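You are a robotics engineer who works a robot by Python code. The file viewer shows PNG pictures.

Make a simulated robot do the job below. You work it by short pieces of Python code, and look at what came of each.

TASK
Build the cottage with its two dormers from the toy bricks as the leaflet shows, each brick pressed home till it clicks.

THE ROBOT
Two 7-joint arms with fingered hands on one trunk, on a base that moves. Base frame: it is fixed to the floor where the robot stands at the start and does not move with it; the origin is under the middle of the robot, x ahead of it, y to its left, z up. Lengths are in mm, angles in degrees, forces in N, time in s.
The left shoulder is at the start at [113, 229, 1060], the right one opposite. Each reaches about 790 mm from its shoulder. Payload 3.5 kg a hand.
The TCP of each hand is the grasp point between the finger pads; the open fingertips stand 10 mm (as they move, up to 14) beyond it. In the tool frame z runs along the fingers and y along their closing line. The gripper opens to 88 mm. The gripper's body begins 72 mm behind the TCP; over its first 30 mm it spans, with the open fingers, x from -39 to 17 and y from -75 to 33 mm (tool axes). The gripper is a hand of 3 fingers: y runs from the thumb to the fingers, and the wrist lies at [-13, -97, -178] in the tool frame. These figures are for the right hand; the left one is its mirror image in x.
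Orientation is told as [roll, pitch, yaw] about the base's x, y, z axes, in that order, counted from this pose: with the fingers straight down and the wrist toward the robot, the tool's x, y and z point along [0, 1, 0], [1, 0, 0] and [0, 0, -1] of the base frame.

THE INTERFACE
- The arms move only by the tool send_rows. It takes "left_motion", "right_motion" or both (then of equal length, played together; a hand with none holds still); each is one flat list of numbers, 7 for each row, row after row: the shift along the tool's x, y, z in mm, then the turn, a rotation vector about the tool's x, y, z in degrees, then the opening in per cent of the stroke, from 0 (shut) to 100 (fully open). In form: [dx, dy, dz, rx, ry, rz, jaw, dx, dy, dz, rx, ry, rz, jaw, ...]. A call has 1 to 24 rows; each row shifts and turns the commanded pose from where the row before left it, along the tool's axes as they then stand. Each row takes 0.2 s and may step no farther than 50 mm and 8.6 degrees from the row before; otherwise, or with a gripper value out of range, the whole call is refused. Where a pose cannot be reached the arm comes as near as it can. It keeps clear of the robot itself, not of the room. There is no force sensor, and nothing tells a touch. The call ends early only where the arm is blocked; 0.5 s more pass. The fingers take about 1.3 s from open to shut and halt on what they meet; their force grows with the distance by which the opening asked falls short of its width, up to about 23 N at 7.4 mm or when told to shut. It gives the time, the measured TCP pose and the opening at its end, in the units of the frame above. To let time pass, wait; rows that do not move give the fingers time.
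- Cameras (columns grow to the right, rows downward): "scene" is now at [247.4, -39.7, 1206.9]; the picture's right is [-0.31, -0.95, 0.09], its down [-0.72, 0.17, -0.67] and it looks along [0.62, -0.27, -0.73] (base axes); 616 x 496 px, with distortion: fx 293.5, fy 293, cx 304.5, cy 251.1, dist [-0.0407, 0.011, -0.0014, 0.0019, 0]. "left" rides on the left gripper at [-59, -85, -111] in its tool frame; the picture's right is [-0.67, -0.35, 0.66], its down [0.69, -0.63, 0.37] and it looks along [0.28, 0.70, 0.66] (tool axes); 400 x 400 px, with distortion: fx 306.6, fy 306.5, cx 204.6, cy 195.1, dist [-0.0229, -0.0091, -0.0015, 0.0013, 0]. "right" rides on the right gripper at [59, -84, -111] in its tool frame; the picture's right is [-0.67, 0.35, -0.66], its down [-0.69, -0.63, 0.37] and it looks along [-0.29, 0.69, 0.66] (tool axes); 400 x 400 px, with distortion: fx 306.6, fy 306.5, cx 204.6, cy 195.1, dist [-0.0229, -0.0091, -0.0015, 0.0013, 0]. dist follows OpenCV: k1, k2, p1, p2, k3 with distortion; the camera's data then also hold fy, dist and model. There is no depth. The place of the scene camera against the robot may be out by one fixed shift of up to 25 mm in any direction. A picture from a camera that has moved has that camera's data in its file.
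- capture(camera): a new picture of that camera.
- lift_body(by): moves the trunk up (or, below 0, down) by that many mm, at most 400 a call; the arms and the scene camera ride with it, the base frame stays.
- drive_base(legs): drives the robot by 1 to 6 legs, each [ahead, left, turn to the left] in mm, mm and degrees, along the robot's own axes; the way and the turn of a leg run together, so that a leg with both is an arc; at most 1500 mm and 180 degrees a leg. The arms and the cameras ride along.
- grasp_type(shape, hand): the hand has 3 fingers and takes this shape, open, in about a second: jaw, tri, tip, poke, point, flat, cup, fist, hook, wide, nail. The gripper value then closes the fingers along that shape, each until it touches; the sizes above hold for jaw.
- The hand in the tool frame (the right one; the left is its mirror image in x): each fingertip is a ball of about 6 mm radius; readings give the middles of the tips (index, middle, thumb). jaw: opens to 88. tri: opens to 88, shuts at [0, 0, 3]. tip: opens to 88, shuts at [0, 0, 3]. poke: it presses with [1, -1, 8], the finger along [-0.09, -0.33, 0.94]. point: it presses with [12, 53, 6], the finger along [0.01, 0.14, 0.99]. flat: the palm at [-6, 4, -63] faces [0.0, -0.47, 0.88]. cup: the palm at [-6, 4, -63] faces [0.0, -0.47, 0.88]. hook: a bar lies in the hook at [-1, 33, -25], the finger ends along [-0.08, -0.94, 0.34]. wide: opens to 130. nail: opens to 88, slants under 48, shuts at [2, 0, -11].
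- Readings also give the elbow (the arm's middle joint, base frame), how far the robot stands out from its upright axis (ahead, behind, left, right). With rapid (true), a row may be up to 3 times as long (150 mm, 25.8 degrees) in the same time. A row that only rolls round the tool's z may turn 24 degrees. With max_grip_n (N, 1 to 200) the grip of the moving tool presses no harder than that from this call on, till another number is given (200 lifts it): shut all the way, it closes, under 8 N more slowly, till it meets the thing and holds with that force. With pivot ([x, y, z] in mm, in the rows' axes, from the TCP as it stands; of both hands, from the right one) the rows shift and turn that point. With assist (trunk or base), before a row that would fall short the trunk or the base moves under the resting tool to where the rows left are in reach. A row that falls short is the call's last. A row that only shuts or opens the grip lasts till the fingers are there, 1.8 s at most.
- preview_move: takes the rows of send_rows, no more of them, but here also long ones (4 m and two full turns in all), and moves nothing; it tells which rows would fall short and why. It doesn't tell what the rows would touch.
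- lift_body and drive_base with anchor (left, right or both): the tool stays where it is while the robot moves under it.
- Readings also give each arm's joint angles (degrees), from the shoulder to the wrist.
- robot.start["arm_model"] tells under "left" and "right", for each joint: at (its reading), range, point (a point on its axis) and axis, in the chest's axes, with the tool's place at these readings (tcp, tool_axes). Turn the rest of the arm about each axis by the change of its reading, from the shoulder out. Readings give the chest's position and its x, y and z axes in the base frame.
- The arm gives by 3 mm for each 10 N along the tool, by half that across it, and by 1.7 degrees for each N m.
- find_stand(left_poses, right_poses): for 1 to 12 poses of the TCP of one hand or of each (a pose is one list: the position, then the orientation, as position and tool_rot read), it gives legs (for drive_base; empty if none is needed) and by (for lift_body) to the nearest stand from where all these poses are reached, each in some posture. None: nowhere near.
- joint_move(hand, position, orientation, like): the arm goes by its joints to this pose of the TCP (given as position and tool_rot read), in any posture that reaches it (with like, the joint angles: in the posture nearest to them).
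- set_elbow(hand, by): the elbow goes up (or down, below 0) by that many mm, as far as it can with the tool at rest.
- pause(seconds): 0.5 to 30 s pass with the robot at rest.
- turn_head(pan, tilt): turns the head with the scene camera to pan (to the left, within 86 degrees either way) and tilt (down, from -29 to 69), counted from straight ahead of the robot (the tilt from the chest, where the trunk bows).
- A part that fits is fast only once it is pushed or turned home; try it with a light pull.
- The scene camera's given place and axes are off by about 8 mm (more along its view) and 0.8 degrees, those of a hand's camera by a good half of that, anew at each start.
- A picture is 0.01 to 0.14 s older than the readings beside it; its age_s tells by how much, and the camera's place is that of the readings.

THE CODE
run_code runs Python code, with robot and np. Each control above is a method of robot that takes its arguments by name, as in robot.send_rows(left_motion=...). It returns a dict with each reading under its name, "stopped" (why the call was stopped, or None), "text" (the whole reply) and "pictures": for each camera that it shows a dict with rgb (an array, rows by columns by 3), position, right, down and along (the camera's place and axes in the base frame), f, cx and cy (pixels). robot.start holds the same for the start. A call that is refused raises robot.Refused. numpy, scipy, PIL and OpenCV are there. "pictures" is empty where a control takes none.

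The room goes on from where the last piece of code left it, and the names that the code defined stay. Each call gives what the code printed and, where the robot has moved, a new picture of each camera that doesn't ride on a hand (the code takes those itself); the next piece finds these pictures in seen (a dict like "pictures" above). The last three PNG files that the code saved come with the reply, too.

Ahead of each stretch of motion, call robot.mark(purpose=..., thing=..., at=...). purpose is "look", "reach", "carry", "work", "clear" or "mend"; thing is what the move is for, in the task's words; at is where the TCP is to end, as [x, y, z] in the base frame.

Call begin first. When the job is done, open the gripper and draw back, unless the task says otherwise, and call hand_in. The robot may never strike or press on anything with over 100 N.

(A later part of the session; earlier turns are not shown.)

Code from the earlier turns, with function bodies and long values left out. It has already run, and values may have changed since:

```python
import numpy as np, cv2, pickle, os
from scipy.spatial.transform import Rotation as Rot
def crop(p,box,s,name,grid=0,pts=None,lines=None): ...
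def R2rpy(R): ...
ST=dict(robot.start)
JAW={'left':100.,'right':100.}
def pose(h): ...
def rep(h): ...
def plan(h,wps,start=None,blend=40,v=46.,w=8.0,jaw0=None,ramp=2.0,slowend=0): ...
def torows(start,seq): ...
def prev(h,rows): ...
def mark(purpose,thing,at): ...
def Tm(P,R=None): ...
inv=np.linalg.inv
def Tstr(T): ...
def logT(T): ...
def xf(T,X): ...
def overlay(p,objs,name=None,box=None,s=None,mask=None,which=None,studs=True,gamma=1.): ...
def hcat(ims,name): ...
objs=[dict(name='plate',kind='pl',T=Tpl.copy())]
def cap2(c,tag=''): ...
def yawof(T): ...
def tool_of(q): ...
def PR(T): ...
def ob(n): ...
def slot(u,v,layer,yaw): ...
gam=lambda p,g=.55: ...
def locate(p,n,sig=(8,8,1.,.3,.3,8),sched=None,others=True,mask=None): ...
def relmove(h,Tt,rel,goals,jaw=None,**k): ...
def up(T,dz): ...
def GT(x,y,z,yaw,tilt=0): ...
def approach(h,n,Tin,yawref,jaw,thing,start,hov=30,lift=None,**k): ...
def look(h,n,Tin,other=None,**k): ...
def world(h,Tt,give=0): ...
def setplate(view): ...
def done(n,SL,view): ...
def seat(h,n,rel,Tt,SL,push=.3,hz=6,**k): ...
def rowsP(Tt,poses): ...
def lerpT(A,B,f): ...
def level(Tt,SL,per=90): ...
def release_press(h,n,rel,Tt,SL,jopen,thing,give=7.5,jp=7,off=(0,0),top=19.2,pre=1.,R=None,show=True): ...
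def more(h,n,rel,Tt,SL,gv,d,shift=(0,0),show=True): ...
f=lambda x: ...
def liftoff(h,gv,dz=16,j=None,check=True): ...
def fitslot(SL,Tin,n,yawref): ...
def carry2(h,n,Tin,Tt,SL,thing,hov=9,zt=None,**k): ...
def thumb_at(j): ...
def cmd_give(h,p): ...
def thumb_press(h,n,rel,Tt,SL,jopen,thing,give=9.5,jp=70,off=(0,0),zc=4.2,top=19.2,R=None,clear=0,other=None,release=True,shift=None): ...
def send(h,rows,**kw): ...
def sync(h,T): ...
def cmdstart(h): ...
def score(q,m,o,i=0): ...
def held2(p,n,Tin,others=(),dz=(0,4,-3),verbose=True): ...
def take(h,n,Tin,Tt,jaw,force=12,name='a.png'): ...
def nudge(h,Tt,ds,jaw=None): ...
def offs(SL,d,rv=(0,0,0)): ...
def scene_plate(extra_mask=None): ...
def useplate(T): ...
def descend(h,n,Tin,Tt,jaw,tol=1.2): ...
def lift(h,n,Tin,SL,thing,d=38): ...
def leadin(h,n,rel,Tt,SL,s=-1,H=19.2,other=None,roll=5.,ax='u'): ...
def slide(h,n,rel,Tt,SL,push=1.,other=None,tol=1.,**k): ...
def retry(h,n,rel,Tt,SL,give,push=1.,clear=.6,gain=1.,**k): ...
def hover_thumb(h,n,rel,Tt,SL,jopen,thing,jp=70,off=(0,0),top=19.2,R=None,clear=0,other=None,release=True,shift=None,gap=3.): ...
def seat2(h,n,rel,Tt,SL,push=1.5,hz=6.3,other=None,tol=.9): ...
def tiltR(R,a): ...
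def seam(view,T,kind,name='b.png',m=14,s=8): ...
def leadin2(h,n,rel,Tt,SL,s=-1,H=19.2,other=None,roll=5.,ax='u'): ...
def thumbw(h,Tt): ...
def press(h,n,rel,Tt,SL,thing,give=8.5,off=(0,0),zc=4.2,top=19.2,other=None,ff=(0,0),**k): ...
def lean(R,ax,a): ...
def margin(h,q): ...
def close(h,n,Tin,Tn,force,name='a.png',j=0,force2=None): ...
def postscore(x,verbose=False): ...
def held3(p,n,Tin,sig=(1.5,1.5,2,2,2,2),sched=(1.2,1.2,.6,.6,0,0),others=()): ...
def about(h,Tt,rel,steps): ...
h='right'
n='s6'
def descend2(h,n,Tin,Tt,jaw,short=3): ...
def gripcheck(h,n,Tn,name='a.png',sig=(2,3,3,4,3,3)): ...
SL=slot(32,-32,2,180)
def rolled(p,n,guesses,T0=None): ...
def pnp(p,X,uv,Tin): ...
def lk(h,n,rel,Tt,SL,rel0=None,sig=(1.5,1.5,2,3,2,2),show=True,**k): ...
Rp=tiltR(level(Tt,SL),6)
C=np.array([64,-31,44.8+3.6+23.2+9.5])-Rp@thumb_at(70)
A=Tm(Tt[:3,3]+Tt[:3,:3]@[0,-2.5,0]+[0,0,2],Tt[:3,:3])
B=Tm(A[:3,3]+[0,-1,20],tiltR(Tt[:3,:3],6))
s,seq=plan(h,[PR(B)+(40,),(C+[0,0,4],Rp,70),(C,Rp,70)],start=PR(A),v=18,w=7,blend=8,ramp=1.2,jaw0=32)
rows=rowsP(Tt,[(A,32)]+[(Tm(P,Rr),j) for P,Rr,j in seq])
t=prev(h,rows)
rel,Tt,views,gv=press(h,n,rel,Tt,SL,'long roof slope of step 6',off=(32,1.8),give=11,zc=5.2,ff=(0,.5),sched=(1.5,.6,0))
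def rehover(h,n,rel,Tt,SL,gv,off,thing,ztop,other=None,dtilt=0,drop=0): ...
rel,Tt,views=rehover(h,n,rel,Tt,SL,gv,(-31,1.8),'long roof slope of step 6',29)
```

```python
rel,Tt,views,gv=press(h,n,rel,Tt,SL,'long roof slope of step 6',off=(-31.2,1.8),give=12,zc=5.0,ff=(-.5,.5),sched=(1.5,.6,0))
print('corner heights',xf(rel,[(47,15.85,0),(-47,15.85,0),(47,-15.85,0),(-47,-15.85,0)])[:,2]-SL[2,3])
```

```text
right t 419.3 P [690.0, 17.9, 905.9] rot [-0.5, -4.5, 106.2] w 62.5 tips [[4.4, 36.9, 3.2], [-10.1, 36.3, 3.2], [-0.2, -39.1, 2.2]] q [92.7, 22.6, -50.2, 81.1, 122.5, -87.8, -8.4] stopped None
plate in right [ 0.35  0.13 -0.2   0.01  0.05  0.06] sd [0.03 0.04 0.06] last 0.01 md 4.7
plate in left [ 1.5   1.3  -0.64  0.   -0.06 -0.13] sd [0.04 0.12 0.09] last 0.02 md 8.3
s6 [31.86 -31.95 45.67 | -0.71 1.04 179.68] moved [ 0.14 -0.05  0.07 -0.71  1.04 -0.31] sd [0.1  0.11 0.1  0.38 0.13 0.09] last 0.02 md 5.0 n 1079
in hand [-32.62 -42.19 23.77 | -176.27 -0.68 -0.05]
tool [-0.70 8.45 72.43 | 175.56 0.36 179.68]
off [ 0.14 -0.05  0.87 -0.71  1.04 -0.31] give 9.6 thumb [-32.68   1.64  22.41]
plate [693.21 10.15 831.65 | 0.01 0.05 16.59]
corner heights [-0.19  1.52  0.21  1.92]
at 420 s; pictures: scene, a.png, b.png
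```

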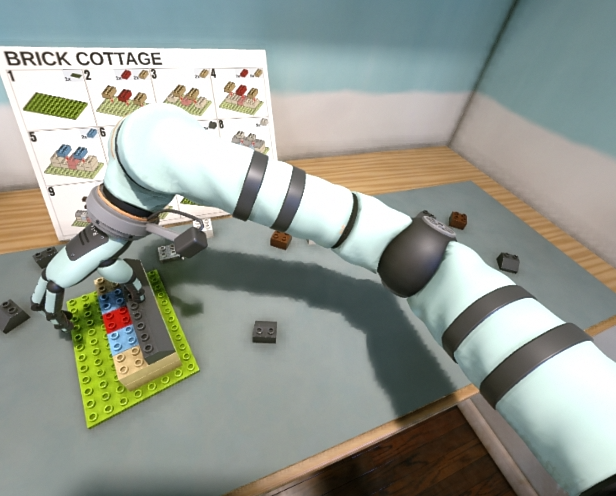

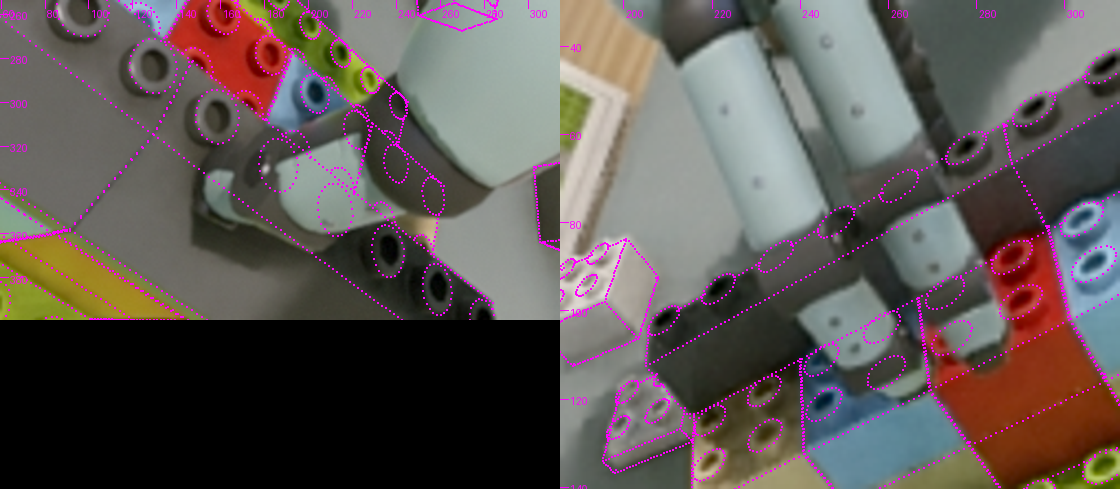

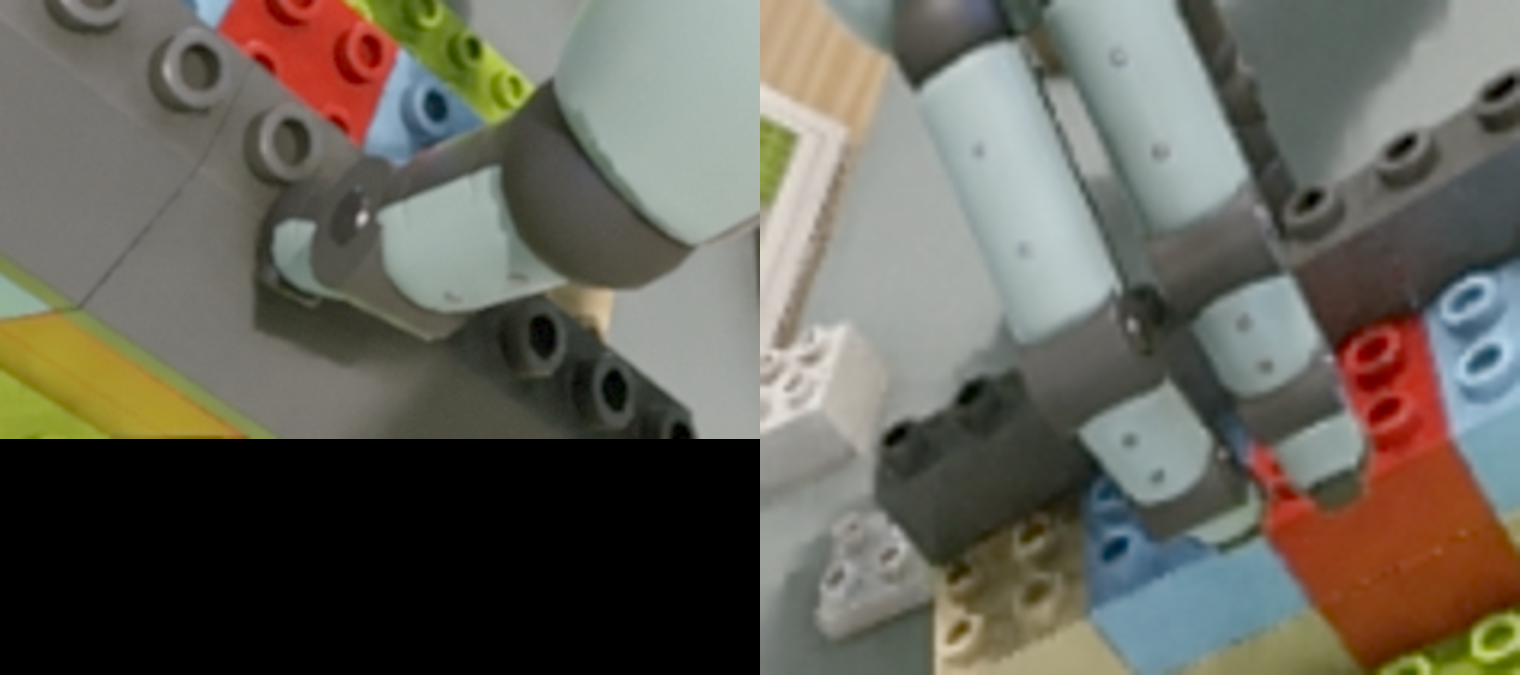

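```python
sync(h,objs[0]['T']@Tt)
rel,Tt,views=rehover(h,n,rel,Tt,SL,gv,(16,1.8),'long roof slope of step 6',25)
print('corner heights',xf(rel,[(47,15.85,0),(-47,15.85,0),(47,-15.85,0),(-47,-15.85,0)])[:,2]-SL[2,3]); hcat([seam(v,SL,'s6',None) for v in views],'b.png')
```

```text
right t 421.9 P [740.1, 28.8, 919.6] rot [0.2, -6.0, 106.4] w 60.2 tips [[4.4, 36.9, 3.2], [-10.1, 36.3, 3.2], [0.8, -37.4, 1.4]] q [97.2, 17.5, -47.5, 63.7, 127.3, -92.2, -17.3] stopped None
plate in right [ 0.06  2.34  0.53  0.06 -0.07 -0.12] sd [0.04 0.06 0.08] last 0.02 md 9.1
plate in left [ 1.95  3.75 -0.04 -0.02 -0.1  -0.  ] sd [0.04 0.11 0.08] last 0.03 md 8.4
s6 [32.06 -31.78 45.61 | -0.67 1.17 179.98] moved [-0.2  -0.17 -0.06  0.03  0.13  0.3 ] sd [0.04 0.06 0.06 0.2  0.11 0.06] last 0.01 md 4.4 n 2079
in hand [17.71 -38.70 36.08 | -174.71 -1.21 -0.21]
tool [49.87 2.94 85.50 | 174.04 -0.05 179.90]
off [0.06 0.22 0.81] [-0.67  1.17 -0.01] thumb [17.   -2.11 35.42]
plate [692.60 12.42 832.38 | 0.06 -0.07 16.47]
corner heights [-0.34  1.58  0.03  1.95]
at 423 s; pictures: scene, a.png, b.png
```

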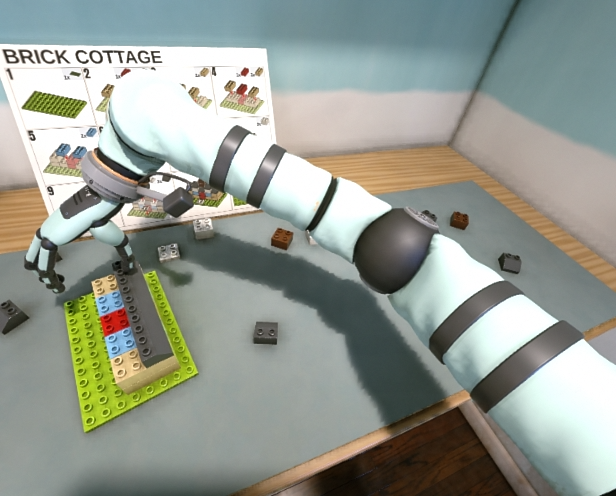

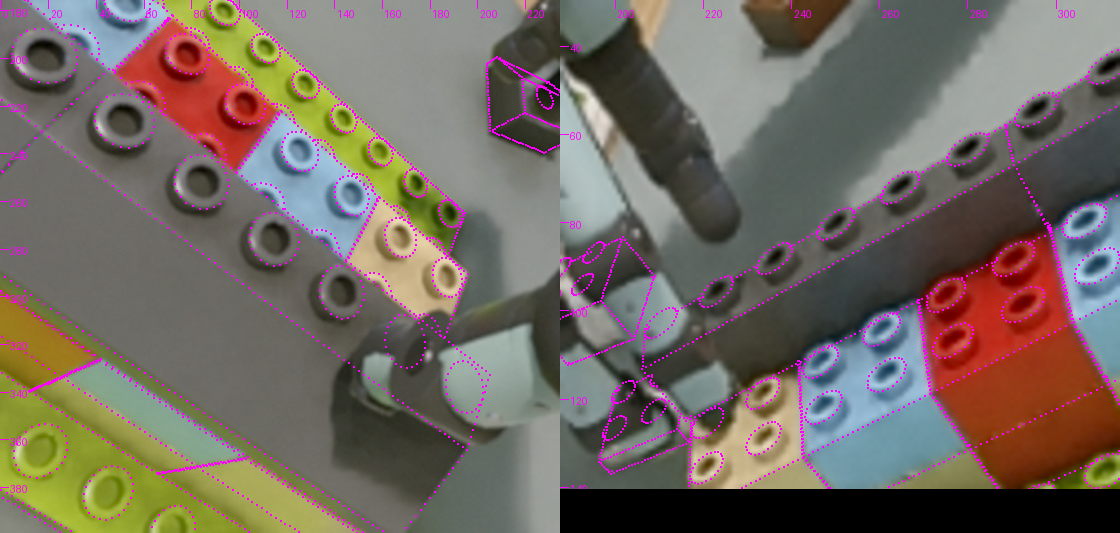

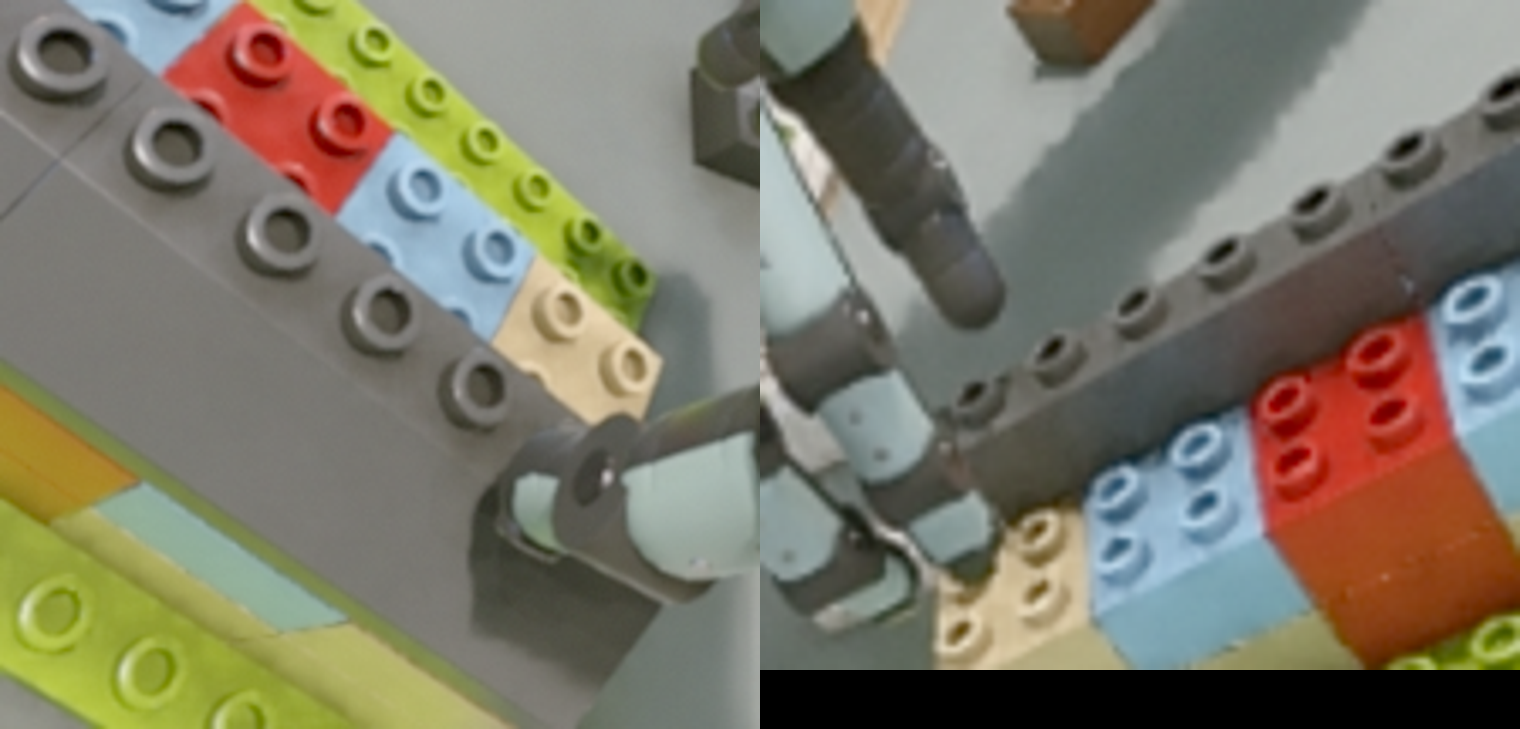

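```python
rel,Tt,views,gv=press(h,n,rel,Tt,SL,'long roof slope of step 6',off=(16,2.2),give=13,zc=4.2,ff=(0,.5),sched=(1.5,.6,0))
print('corner heights',xf(rel,[(47,15.85,0),(-47,15.85,0),(47,-15.85,0),(-47,-15.85,0)])[:,2]-SL[2,3])
```

```text
right t 424.6 P [735.5, 34.4, 905.8] rot [-0.4, -4.4, 106.3] w 62.5 tips [[4.4, 36.9, 3.2], [-10.1, 36.3, 3.2], [-2.3, -39.7, 1.7]] q [96.6, 16.2, -48.7, 63.2, 124.7, -91.2, -17.6] stopped None
plate in right [-1.56 -0.45  0.7  -0.04  0.1   0.06] sd [0.03 0.05 0.06] last 0.01 md 7.6
plate in left [ 0.72  0.26 -0.58 -0.07  0.    0.1 ] sd [0.04 0.11 0.08] last 0.01 md 7.7
s6 [31.99 -31.89 44.82 | -0.73 -0.27 179.94] moved [ 0.01 -0.1  -0.78 -0.73 -0.27 -0.06] sd [0.04 0.05 0.06 0.17 0.12 0.06] last 0.03 md 4.0 n 1799
in hand [15.86 -42.15 23.79 | -176.43 0.72 -0.25]
tool [47.90 8.26 71.82 | 175.70 0.42 179.65]
off [ 0.01 -0.11  0.02 -0.73 -0.27 -0.06] give 11.3 thumb [18.    0.78 22.36]
plate [691.24 11.54 832.55 | -0.04 0.10 16.52]
corner heights [ 0.05 -0.41  0.45 -0.  ]
at 425 s; pictures: scene, a.png, b.png
```

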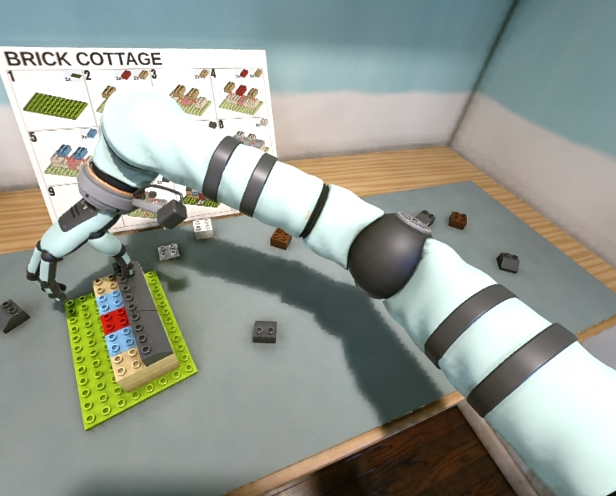

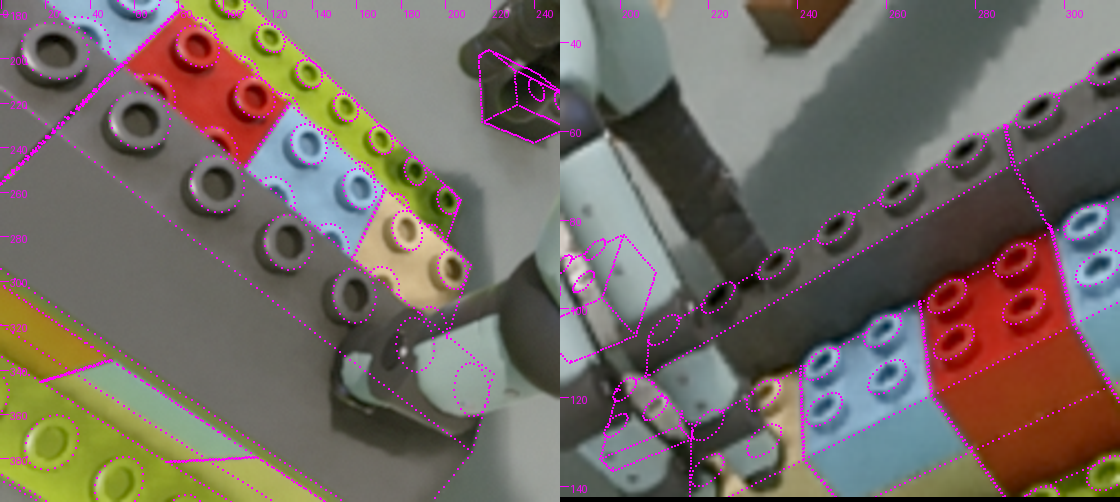

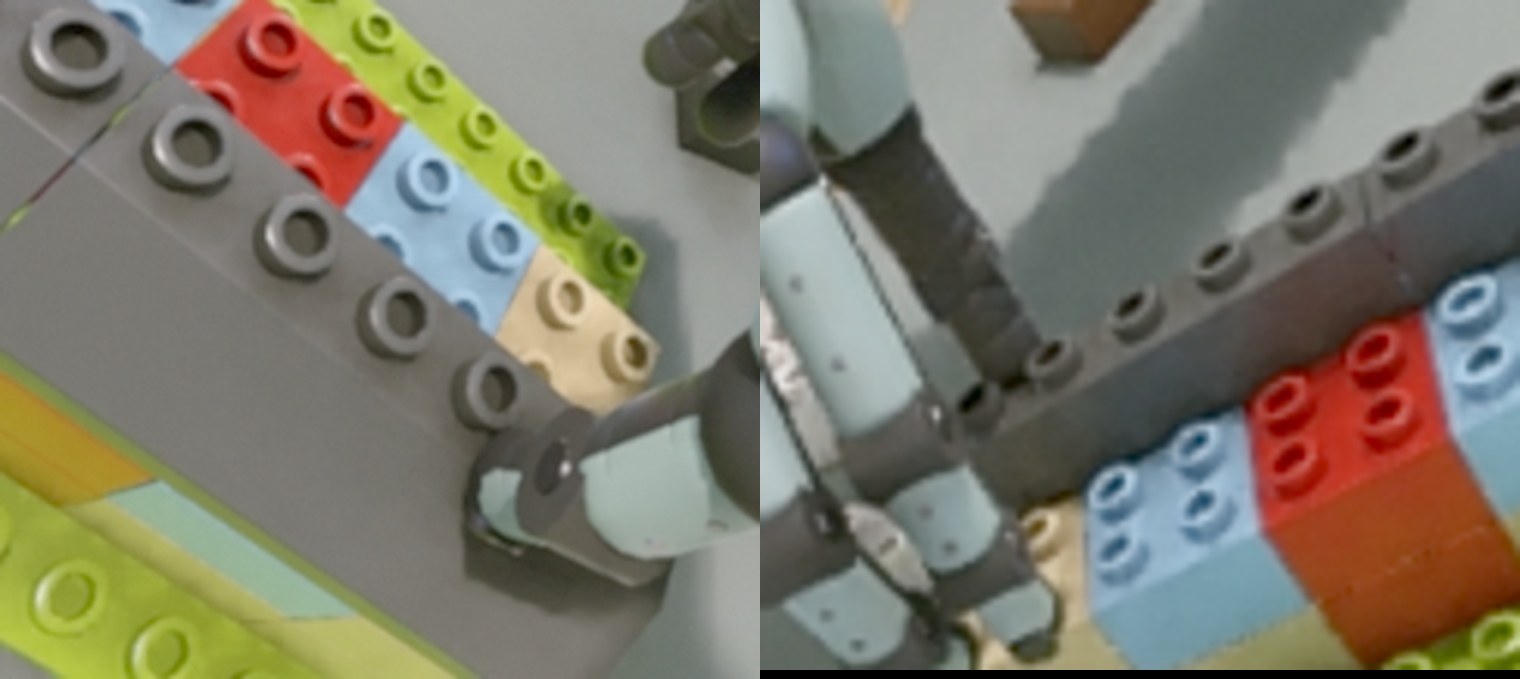

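```python
done('s6',SL,views[0])
S2R=GT(-2.3,-1,12,90); S2L=GT(1.7,-1,12,90)
h='right'; n='s2D'
sync(h,objs[0]['T']@Tt); st=cmdstart(h); print(st[0],R2rpy(st[1]))
Tt=approach(h,n,S2R,19,50,'small roof slope of step 7',st,hov=32,lift=60,blend=24)
p,q,T=scene_plate(); useplate(T)
pl=cap2('left'); crop(gam(pl,.6),(190,0,400,210),4.5,'b.png')
```

```text
plate [691.24 11.54 832.55 | -0.04 0.10 16.52]
aim minus tracked [  1.77   1.62 -11.17]
[736.58  34.7  892.5 ] [ -0.43  -4.3  106.2 ]
grasp [ 827.52 -555.93  843.85] [ 0.   -0.   19.43]
17 rows; err [  4.48  -0.57 -19.45]
right t 432.2 P [832.0, -556.5, 856.4] rot [1.8, 0.3, 19.8] w 44.3 tips [[4.6, 27.8, 4.3], [-8.9, 27.9, 2.7], [-0.3, -29.2, 3.0]] q [58.7, 80.0, -33.3, 74.6, 114.1, -70.0, 4.4] stopped None
s2D [828.21 -557.68 831.58 | 0.03 -0.06 19.47] moved [ 1.06  0.44 -0.27  0.03 -0.06  0.04] sd [0.23 0.14 0.35 0.26 0.27 0.28] last 0.02 md 2.3 n 4261
in tool [-2.09 -4.38 24.39 | 178.15 0.43 90.38]
plate in scene [-1.74  4.88  0.39 -0.06  0.08  0.81] sd [0.14 0.06 0.19] last 0.04 md 9.9
plate (scene) [688.15 15.69 832.25 | -0.06 0.08 17.33]
at 436 s; pictures: scene, a.png, b.png
```

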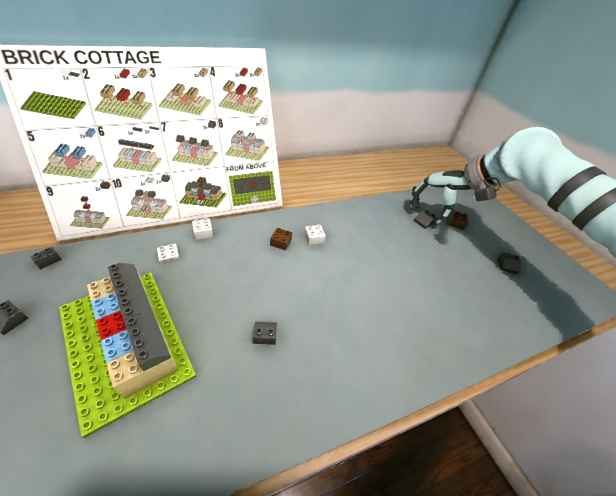

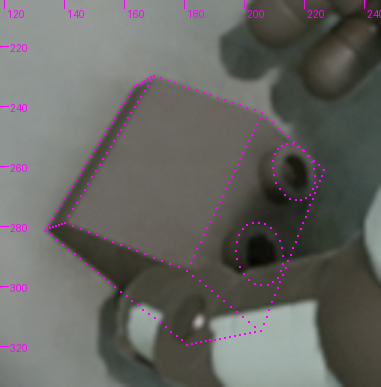

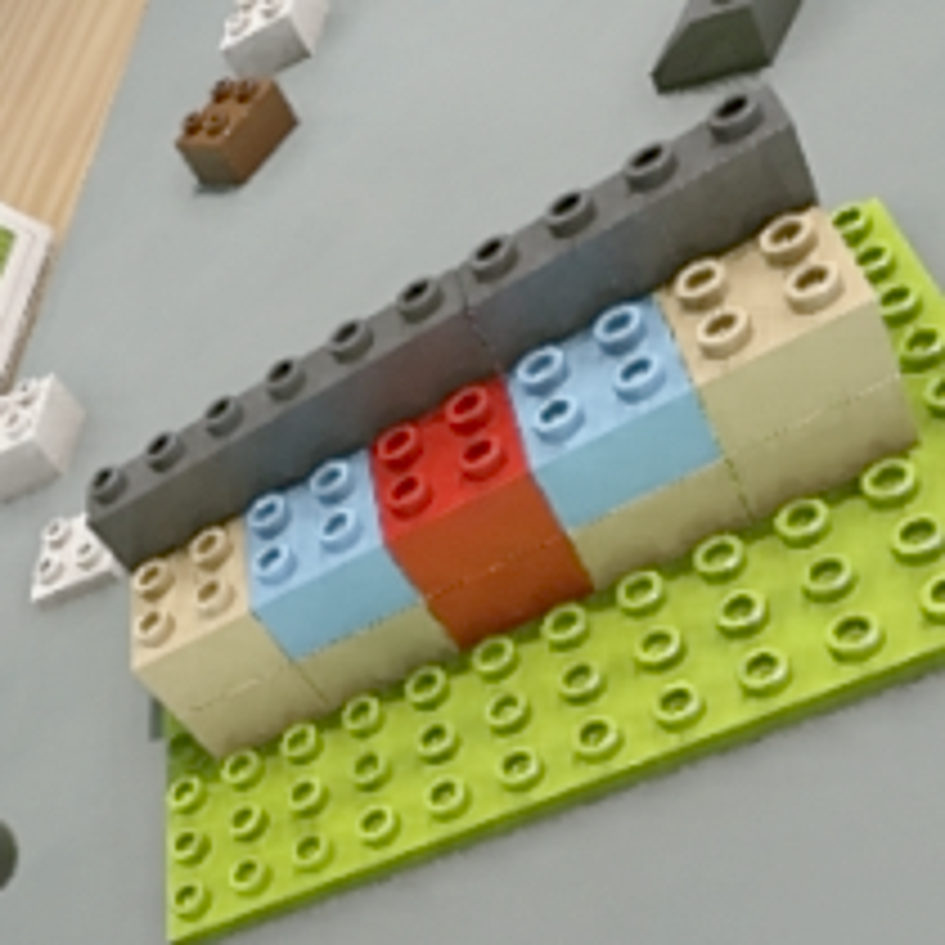

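```python
def descend2(h,n,Tin,Tt,jaw,short=0):
    Tb=ob(n)['T']; Tb=Tm(Tb[:3,3],yawof(Tb)); P,R=PR(Tb@inv(Tin)); sync(h,Tt); mid=min(18,(Tt[2,3]-P[2])*.7)
    s,seq=plan(h,[(P+[0,0,mid],R,jaw),(P+[0,0,short],R,jaw)],start=PR(Tt),v=12,ramp=1.2,blend=8); send(h,torows(s,seq)); rep(h)
    p=cap2(h,'at '+n); q,o=locate(p,n,sig=(4,4,2,.5,.5,2),sched=(2,1.2,.6,0)); ob(n)['T']=o[0]['T']; Tn=inv(tool_of(q))@o[0]['T']; print('in tool',Tstr(Tn))
    print('tips in brick',xf(inv(Tn),ST[h+'_fingertips']).round(1).tolist()); overlay(q,o,'a.png',which=[0],s=3.5,gamma=.6); return tool_of(q),Tn
def close2(h,n,Tin,Tn,force,j=0,tolx=1.2):
    d=Tn[:3,3]-Tin[:3,3]; rows=[[*d*.9,0,0,0,JAW[h]]] if abs(d[2])>1.2 or abs(d[0])>tolx or abs(d[1])>3 else []
    send(h,rows+[[0,0,0,0,0,0,j]],max_grip_n=force); rep(h)
    return gripcheck(h,n,Tm([0,-1,0])@(Tm(-d*.9)@Tn if rows else Tn),sig=(2,3,2,2,2,3))
_press=press
def press(h,n,rel,Tt,SL,thing,**k):
    sync(h,objs[0]['T']@Tt); return _press(h,n,rel,Tt,SL,thing,**k)
Tt,Tn=descend2(h,n,S2R,Tt,50)
Tt,Tn=close2(h,n,S2R,Tn,7)
```

```text
right t 439.2 P [829.0, -555.1, 844.9] rot [0.2, -0.2, 19.3] w 44.3 tips [[4.6, 27.8, 4.3], [-8.9, 27.9, 2.7], [-0.3, -29.2, 3.0]] q [57.3, 81.6, -35.6, 77.6, 111.7, -65.1, 4.7] stopped None
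s2D [827.98 -558.89 832.76 | -0.12 -0.28 19.71] moved [-0.62 -1.07  1.19 -0.15 -0.22  0.24] sd [0.29 0.18 0.38 0.36 0.37 0.31] last 0.01 md 2.7 n 4331
in tool [-2.81 -0.57 13.04 | 179.79 0.21 89.67]
tips in brick [[28.4, 7.2, 8.7], [28.5, -6.3, 10.2], [-28.6, 2.6, 10.2]]
right t 442.6 P [829.1, -554.9, 844.5] rot [0.2, -0.2, 19.3] w 27.4 tips [[6.2, 18.7, 3.6], [-9.2, 17.8, 2.8], [-0.2, -21.7, 2.4]] q [57.3, 81.6, -35.6, 77.5, 111.6, -65.1, 4.7] stopped None
in hand [-2.68 -1.73 12.11 | -179.40 0.71 89.42] md 2.3 sd [0.5  0.28 0.6  0.72 0.88 0.44]
tips apart 40.0 world [827.25 -559.05 832.98 | 0.70 -0.78 19.96]
tips in brick [[20.6, 8.8, 8.2], [19.6, -6.6, 9.1], [-19.8, 2.8, 9.9]]
at 443 s; pictures: scene, a.png
```

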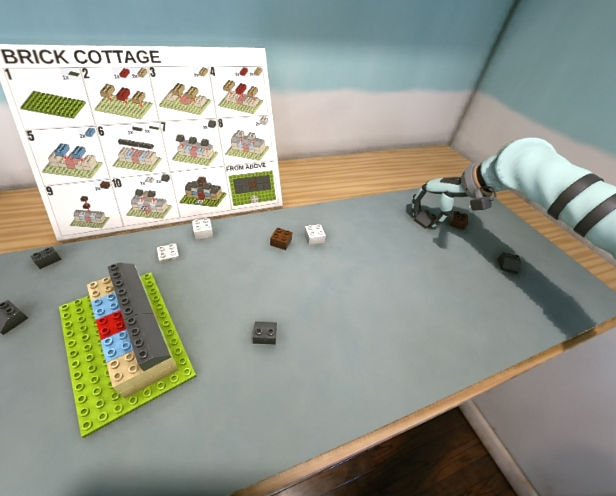

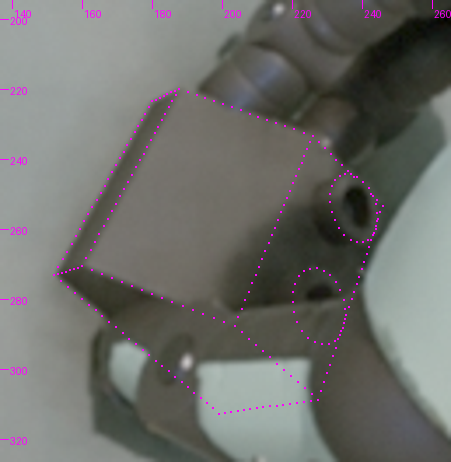

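```python
def lift2(h,n,Tin,SL,thing,d=38):
    mark('carry',thing,(objs[0]['T']@SL@inv(Tin))[:3,3]); R=pose(h)[1]
    send(h,[list(R.T@np.array([0,0,x*d/38]))+[0,0,0,JAW[h]] for x in (2.5,4.5,9,13,9)]); rep(h)
    Tt,Tn=gripcheck(h,n,Tin,name='b.png',sig=(1.5,1.5,1.5,2,2,2)); sync(h,Tt); print('moved in hand',logT(inv(Tin)@Tn)); return Tt,Tn
SL=slot(0,0,2,0)
Tt,Tn=lift2(h,n,Tn,SL,'small roof slope of step 7')
```

```text
right t 444.7 P [828.5, -555.0, 883.5] rot [0.2, -0.2, 19.3] w 27.4 tips [[6.2, 18.7, 3.6], [-9.2, 17.8, 2.8], [-0.2, -21.7, 2.4]] q [61.1, 83.6, -35.0, 77.8, 114.6, -70.5, 7.4] stopped None
in hand [-1.51 -2.77 13.01 | 179.59 2.58 94.19] md 2.9 sd [0.56 0.24 0.62 0.77 1.08 0.47]
tips apart 40.0 world [825.82 -557.37 870.77 | -0.19 -2.70 15.14]
tips in brick [[21.2, 9.2, 8.5], [21.5, -6.2, 9.2], [-18.5, -0.2, 11.4]]
moved in hand [-1.04  1.17 -0.9  -1.15 -1.87 -4.77]
at 445 s; pictures: scene, b.png
```

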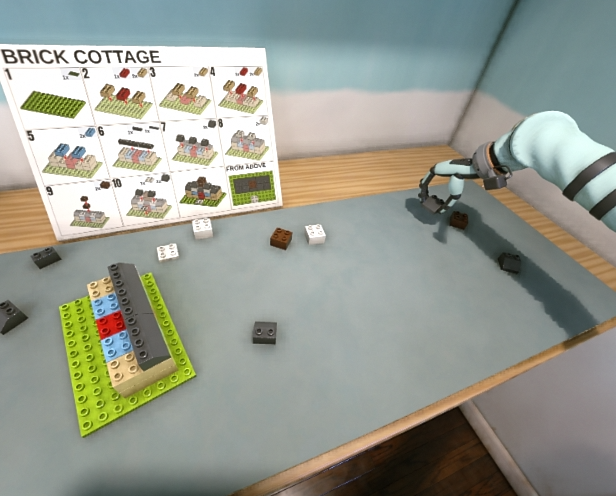

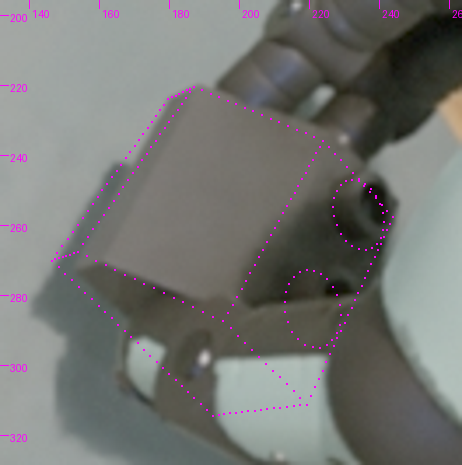

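```python
Tin=GT(-2.6,-1.5,12.6,89.5)
carry2(h,n,Tin,Tt,offs(SL,[0,3,0]),'small roof slope of step 7',hov=30,v=44)
rel,Tt,views=look(h,n,Tin,sig=(1.5,1.5,2,2,2,2),sched=(1.2,.6,0)); print('off',rel[:3,3]-SL[:3,3],logT(inv(SL)@rel)[3:]); setplate(views[0])
```

```text
goal [687.94  21.48 889.25] [ 0.    0.   16.83]
17 rows; err [ 1.56 -1.38 -3.25]
right t 451.8 P [689.5, 20.1, 916.0] rot [-0.2, -0.1, 17.0] w 26.4 tips [[4.5, 18.2, 3.9], [-9.2, 17.8, 2.8], [-0.2, -21.7, 2.4]] q [110.4, 22.8, -69.9, 100.3, 93.1, -108.1, 117.9] stopped None
plate in right [-1.87  0.81 -0.02  0.61 -0.02  0.08] sd [0.06 0.04 0.11] last 0.01 md 6.2
plate in left [-0.13  0.64 -0.58  0.02  0.05 -0.08] sd [0.05 0.14 0.1 ] last 0.02 md 8.4
s2D [-1.48 2.70 71.04 | 0.55 0.85 -0.44] moved [-1.27  0.36  1.5   1.32  0.9  -0.58] sd [0.16 0.14 0.1  0.42 0.47 0.39] last 0.03 md 3.4 n 1374
in hand [-2.25 -2.75 11.09 | -178.68 -0.90 90.08]
tool [1.27 5.08 82.09 | 179.94 0.77 89.66]
off [-1.48  2.7  26.24] [ 0.55  0.84 -0.44]
plate [686.12 15.90 831.84 | 0.61 -0.02 17.41]
at 453 s; pictures: scene, a.png
```

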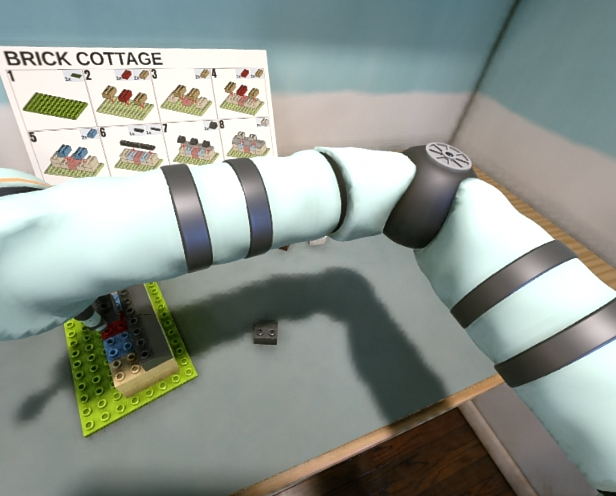

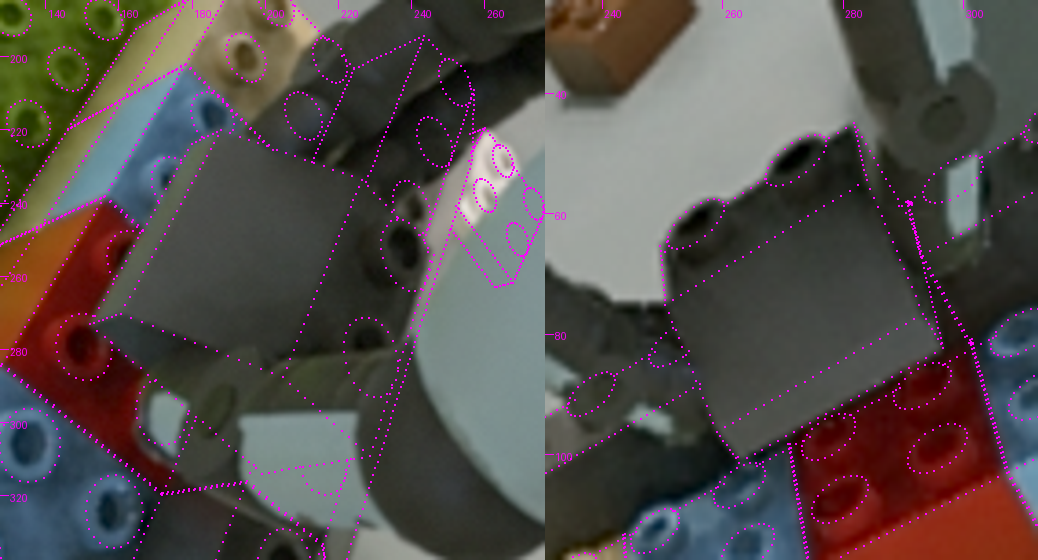

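```python
def converge(h,n,rel,Tt,SL,goal,z,tol=.45,tolyaw=.8,it=2,gain=.8,**k):
    """small corrections in free air until the held brick is within tol of goal (du,dv)"""
    for i in range(it):
        d=np.r_[goal,z]-(rel[:3,3]-SL[:3,3]); r=Rot.from_matrix(SL[:3,:3]@rel[:3,:3].T).as_rotvec(degrees=True)
        if np.abs(d[:2]).max()<tol and abs(r[2])<tolyaw: break
        s=np.r_[d[:2]*gain,min(d[2],0),r[:2]*.5,r[2]*gain]; kk=2 if np.abs(s[:3]).max()>2 else 1
        about(h,Tt,rel,[tuple(s/kk)]*kk); rel,Tt,views=lk(h,n,rel,Tt,SL,**k); globals()['views']=views
    return rel,Tt
relmove(h,Tt,rel,[offs(SL,[0,2.5,21]),offs(SL,[0,2.,9])],v=6,w=1.5,blend=2,ramp=1)
rel,Tt,views=lk(h,n,rel,Tt,SL)
rel,Tt=converge(h,n,rel,Tt,SL,(-.1,.2),7,it=1)
```

```text
right t 455.8 P [689.5, 19.3, 897.1] rot [-1.0, -0.9, 17.4] w 26.4 tips [[4.5, 18.2, 3.9], [-9.4, 18.2, 3.0], [-0.2, -21.7, 2.4]] q [108.6, 22.0, -71.6, 100.7, 89.5, -107.3, 118.1] stopped None
plate in right [-0.42 -0.02  0.51  0.57  0.09  0.14] sd [0.06 0.04 0.09] last 0.02 md 6.2
plate in left [ 1.6  -0.05 -0.53  0.16  0.14 -0.27] sd [0.05 0.14 0.1 ] last 0.02 md 8.6
s2D [0.31 1.83 53.37 | -1.20 -0.73 -0.58] moved [ 0.12  0.    0.45 -0.92 -0.73 -0.47] sd [0.19 0.14 0.12 0.51 0.54 0.4 ] last 0.03 md 3.1 n 1298
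in hand [-2.25 -2.63 10.64 | -179.60 -0.18 90.57]
tool [2.78 4.38 63.98 | 179.11 1.61 89.97]
off [0.31 1.83 8.57] [-1.21 -0.72 -0.59]
plate [685.72 15.75 832.36 | 0.57 0.09 17.55]
right t 458.9 P [689.7, 17.6, 896.4] rot [-0.5, -0.7, 17.9] w 27.3 tips [[4.6, 17.9, 2.5], [-9.4, 18.2, 3.0], [-0.2, -21.7, 2.4]] q [107.9, 22.5, -71.1, 101.1, 89.0, -106.4, 117.1] stopped None
plate in right [-0.87 -1.36  1.1   0.59  0.12 -0.15] sd [0.06 0.04 0.09] last 0.03 md 6.3
plate in left [ 2.11 -0.03 -0.56  0.17  0.14 -0.39] sd [0.05 0.14 0.1 ] last 0.02 md 8.7
s2D [0.27 0.77 52.55 | 0.35 -0.59 0.67] moved [-0.28  0.01  0.19  0.88 -0.09  0.74] sd [0.19 0.14 0.12 0.5  0.52 0.39] last 0.03 md 3.2 n 1274
in hand [-2.25 -2.91 10.45 | -178.72 -0.08 89.83]
tool [3.04 3.21 63.00 | 179.33 0.93 90.49]
off [0.27 0.77 7.75] [ 0.35 -0.59  0.67]
plate [685.30 14.18 832.94 | 0.59 0.13 17.40]
at 460 s; pictures: scene, a.png
```

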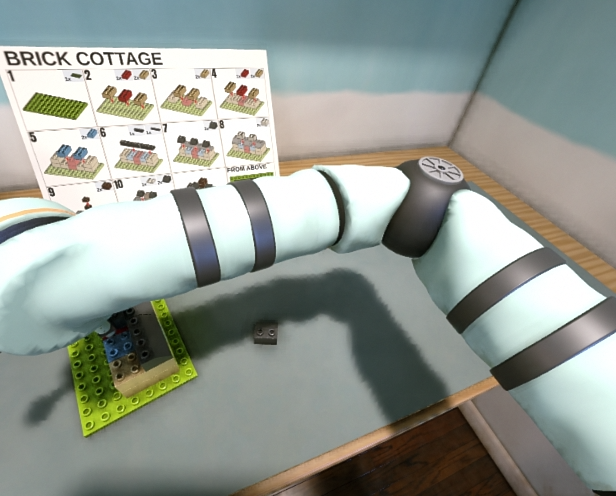

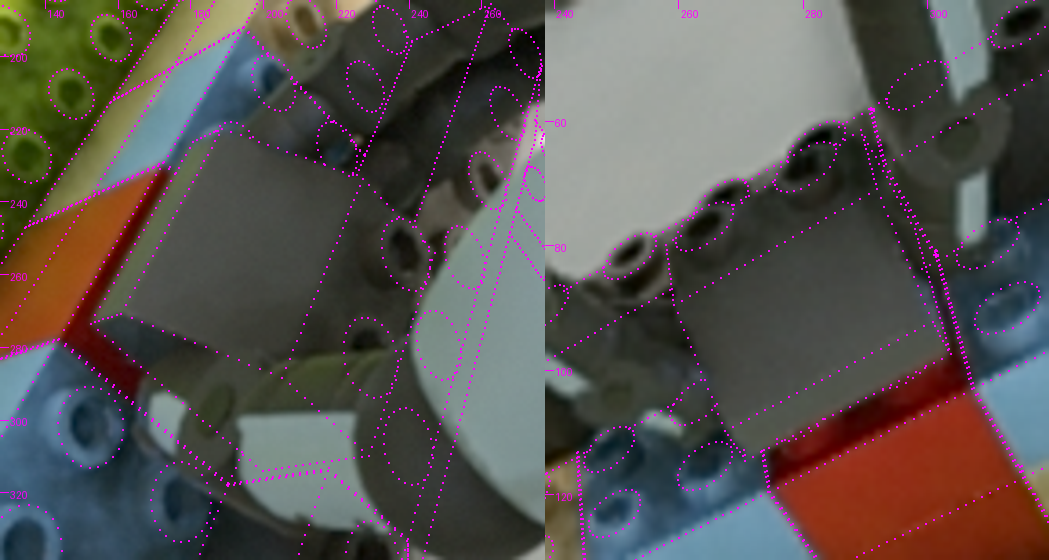

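```python
import inspect
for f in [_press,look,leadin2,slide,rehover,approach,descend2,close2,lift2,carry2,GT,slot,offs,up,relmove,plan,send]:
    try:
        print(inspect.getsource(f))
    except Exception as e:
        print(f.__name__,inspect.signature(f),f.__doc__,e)
rel,Tt,views=lk(h,n,rel,Tt,SL)
```

```text
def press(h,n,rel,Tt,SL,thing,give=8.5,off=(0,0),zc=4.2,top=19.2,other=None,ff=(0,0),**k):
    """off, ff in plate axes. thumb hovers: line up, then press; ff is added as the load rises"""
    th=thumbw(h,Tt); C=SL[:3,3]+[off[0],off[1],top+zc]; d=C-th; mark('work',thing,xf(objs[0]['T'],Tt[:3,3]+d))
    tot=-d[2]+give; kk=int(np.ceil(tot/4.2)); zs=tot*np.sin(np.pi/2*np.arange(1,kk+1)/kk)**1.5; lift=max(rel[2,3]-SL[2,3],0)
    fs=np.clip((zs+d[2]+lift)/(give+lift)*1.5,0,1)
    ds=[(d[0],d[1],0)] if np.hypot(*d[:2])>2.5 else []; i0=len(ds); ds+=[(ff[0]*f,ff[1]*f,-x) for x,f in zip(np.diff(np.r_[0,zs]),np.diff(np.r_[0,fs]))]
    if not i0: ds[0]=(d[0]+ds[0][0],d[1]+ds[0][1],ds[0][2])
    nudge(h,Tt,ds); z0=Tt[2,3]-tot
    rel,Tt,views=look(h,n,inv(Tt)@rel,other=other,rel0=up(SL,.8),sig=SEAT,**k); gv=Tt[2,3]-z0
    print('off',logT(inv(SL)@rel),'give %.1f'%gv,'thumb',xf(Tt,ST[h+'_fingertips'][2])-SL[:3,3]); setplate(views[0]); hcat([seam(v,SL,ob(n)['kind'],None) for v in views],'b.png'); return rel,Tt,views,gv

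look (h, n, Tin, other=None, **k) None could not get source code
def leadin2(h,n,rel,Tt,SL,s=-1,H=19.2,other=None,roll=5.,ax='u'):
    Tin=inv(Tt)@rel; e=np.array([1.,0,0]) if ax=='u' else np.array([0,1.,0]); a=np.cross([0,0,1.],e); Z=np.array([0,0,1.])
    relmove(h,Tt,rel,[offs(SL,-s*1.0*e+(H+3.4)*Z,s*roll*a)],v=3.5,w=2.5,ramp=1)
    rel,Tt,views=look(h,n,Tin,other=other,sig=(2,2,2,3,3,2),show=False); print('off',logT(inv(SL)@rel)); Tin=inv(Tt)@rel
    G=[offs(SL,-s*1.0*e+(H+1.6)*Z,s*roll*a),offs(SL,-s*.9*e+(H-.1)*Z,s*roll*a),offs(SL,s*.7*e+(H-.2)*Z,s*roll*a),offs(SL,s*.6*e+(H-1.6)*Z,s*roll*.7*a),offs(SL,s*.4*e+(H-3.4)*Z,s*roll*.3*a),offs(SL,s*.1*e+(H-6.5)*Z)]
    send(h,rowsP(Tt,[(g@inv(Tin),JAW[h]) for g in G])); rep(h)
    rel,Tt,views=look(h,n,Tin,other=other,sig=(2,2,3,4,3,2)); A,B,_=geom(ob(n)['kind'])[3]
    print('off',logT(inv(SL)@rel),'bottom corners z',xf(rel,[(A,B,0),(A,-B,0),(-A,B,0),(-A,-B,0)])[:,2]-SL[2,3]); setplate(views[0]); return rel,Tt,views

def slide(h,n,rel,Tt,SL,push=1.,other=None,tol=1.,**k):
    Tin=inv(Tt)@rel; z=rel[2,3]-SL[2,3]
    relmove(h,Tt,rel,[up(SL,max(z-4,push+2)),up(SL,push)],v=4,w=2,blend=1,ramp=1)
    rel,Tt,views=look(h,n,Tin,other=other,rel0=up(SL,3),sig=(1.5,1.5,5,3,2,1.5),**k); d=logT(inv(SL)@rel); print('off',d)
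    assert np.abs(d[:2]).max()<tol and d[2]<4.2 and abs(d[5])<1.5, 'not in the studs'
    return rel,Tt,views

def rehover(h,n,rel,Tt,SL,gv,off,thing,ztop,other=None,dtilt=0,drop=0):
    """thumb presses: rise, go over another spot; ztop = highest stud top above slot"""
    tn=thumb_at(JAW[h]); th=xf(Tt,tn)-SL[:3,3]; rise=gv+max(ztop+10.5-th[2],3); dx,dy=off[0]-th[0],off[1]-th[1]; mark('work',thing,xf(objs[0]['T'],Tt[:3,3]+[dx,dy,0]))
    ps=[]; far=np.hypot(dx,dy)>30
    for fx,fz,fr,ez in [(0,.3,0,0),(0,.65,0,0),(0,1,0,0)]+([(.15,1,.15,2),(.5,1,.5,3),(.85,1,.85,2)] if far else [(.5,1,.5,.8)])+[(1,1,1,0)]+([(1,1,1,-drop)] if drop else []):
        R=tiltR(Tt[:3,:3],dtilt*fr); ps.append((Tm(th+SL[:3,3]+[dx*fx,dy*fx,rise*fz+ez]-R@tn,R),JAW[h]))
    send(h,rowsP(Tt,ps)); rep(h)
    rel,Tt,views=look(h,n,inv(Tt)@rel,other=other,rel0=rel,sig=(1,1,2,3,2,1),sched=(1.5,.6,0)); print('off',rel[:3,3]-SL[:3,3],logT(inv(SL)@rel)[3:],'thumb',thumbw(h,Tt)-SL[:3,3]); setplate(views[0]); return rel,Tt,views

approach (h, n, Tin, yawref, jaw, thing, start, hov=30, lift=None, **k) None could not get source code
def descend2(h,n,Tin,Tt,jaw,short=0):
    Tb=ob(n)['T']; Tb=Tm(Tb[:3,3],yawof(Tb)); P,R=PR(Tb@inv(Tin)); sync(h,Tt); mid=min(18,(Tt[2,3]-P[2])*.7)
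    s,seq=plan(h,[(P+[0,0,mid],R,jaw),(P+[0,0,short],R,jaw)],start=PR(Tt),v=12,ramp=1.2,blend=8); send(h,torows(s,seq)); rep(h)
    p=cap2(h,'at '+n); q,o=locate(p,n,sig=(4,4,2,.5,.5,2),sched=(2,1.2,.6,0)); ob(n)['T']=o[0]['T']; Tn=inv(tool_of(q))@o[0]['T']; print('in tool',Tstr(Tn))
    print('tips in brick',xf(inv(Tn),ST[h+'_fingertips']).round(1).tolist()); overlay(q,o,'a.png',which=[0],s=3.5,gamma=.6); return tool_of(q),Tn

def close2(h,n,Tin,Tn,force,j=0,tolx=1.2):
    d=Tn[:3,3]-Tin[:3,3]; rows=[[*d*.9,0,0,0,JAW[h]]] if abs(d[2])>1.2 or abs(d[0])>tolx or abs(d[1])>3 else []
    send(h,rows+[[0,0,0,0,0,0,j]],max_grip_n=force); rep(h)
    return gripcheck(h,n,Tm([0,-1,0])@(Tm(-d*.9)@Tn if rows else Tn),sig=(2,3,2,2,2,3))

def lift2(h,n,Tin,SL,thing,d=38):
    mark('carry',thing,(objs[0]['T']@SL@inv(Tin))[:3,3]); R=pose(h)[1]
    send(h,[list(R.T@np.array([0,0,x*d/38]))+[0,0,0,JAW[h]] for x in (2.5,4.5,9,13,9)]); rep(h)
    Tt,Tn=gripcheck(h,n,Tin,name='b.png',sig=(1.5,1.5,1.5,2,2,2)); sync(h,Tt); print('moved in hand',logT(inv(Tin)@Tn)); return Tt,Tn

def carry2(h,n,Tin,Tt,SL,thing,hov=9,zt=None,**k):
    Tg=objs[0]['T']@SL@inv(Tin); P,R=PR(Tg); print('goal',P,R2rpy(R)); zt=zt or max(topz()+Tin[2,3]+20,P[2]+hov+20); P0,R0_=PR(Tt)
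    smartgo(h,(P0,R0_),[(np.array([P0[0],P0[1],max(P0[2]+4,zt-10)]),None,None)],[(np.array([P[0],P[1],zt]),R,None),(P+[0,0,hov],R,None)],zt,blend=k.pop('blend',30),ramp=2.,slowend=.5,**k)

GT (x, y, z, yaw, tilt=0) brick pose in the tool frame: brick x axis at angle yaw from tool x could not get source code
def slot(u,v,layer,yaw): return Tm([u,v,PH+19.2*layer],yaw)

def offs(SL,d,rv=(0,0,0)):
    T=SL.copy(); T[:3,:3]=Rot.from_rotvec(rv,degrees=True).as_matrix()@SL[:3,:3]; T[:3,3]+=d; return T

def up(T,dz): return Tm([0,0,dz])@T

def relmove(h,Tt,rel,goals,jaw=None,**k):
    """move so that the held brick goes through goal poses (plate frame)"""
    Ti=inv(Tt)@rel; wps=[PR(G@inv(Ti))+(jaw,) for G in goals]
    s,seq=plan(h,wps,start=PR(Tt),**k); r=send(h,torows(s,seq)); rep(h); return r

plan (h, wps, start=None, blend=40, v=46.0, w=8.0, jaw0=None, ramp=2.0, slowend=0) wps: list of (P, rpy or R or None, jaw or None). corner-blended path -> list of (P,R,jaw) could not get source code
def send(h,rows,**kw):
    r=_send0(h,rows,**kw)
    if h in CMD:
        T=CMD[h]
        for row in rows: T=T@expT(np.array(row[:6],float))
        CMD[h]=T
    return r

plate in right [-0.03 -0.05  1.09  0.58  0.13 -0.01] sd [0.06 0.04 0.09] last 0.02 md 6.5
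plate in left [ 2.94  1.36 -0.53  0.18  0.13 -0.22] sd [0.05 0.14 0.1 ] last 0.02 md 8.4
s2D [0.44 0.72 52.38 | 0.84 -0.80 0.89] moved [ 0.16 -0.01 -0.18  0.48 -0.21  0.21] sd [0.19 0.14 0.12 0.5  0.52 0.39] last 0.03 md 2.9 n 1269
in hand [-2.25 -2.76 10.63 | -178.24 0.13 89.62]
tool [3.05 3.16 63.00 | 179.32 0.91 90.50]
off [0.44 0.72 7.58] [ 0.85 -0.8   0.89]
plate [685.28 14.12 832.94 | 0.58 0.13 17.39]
at 462 s; pictures: a.png
```

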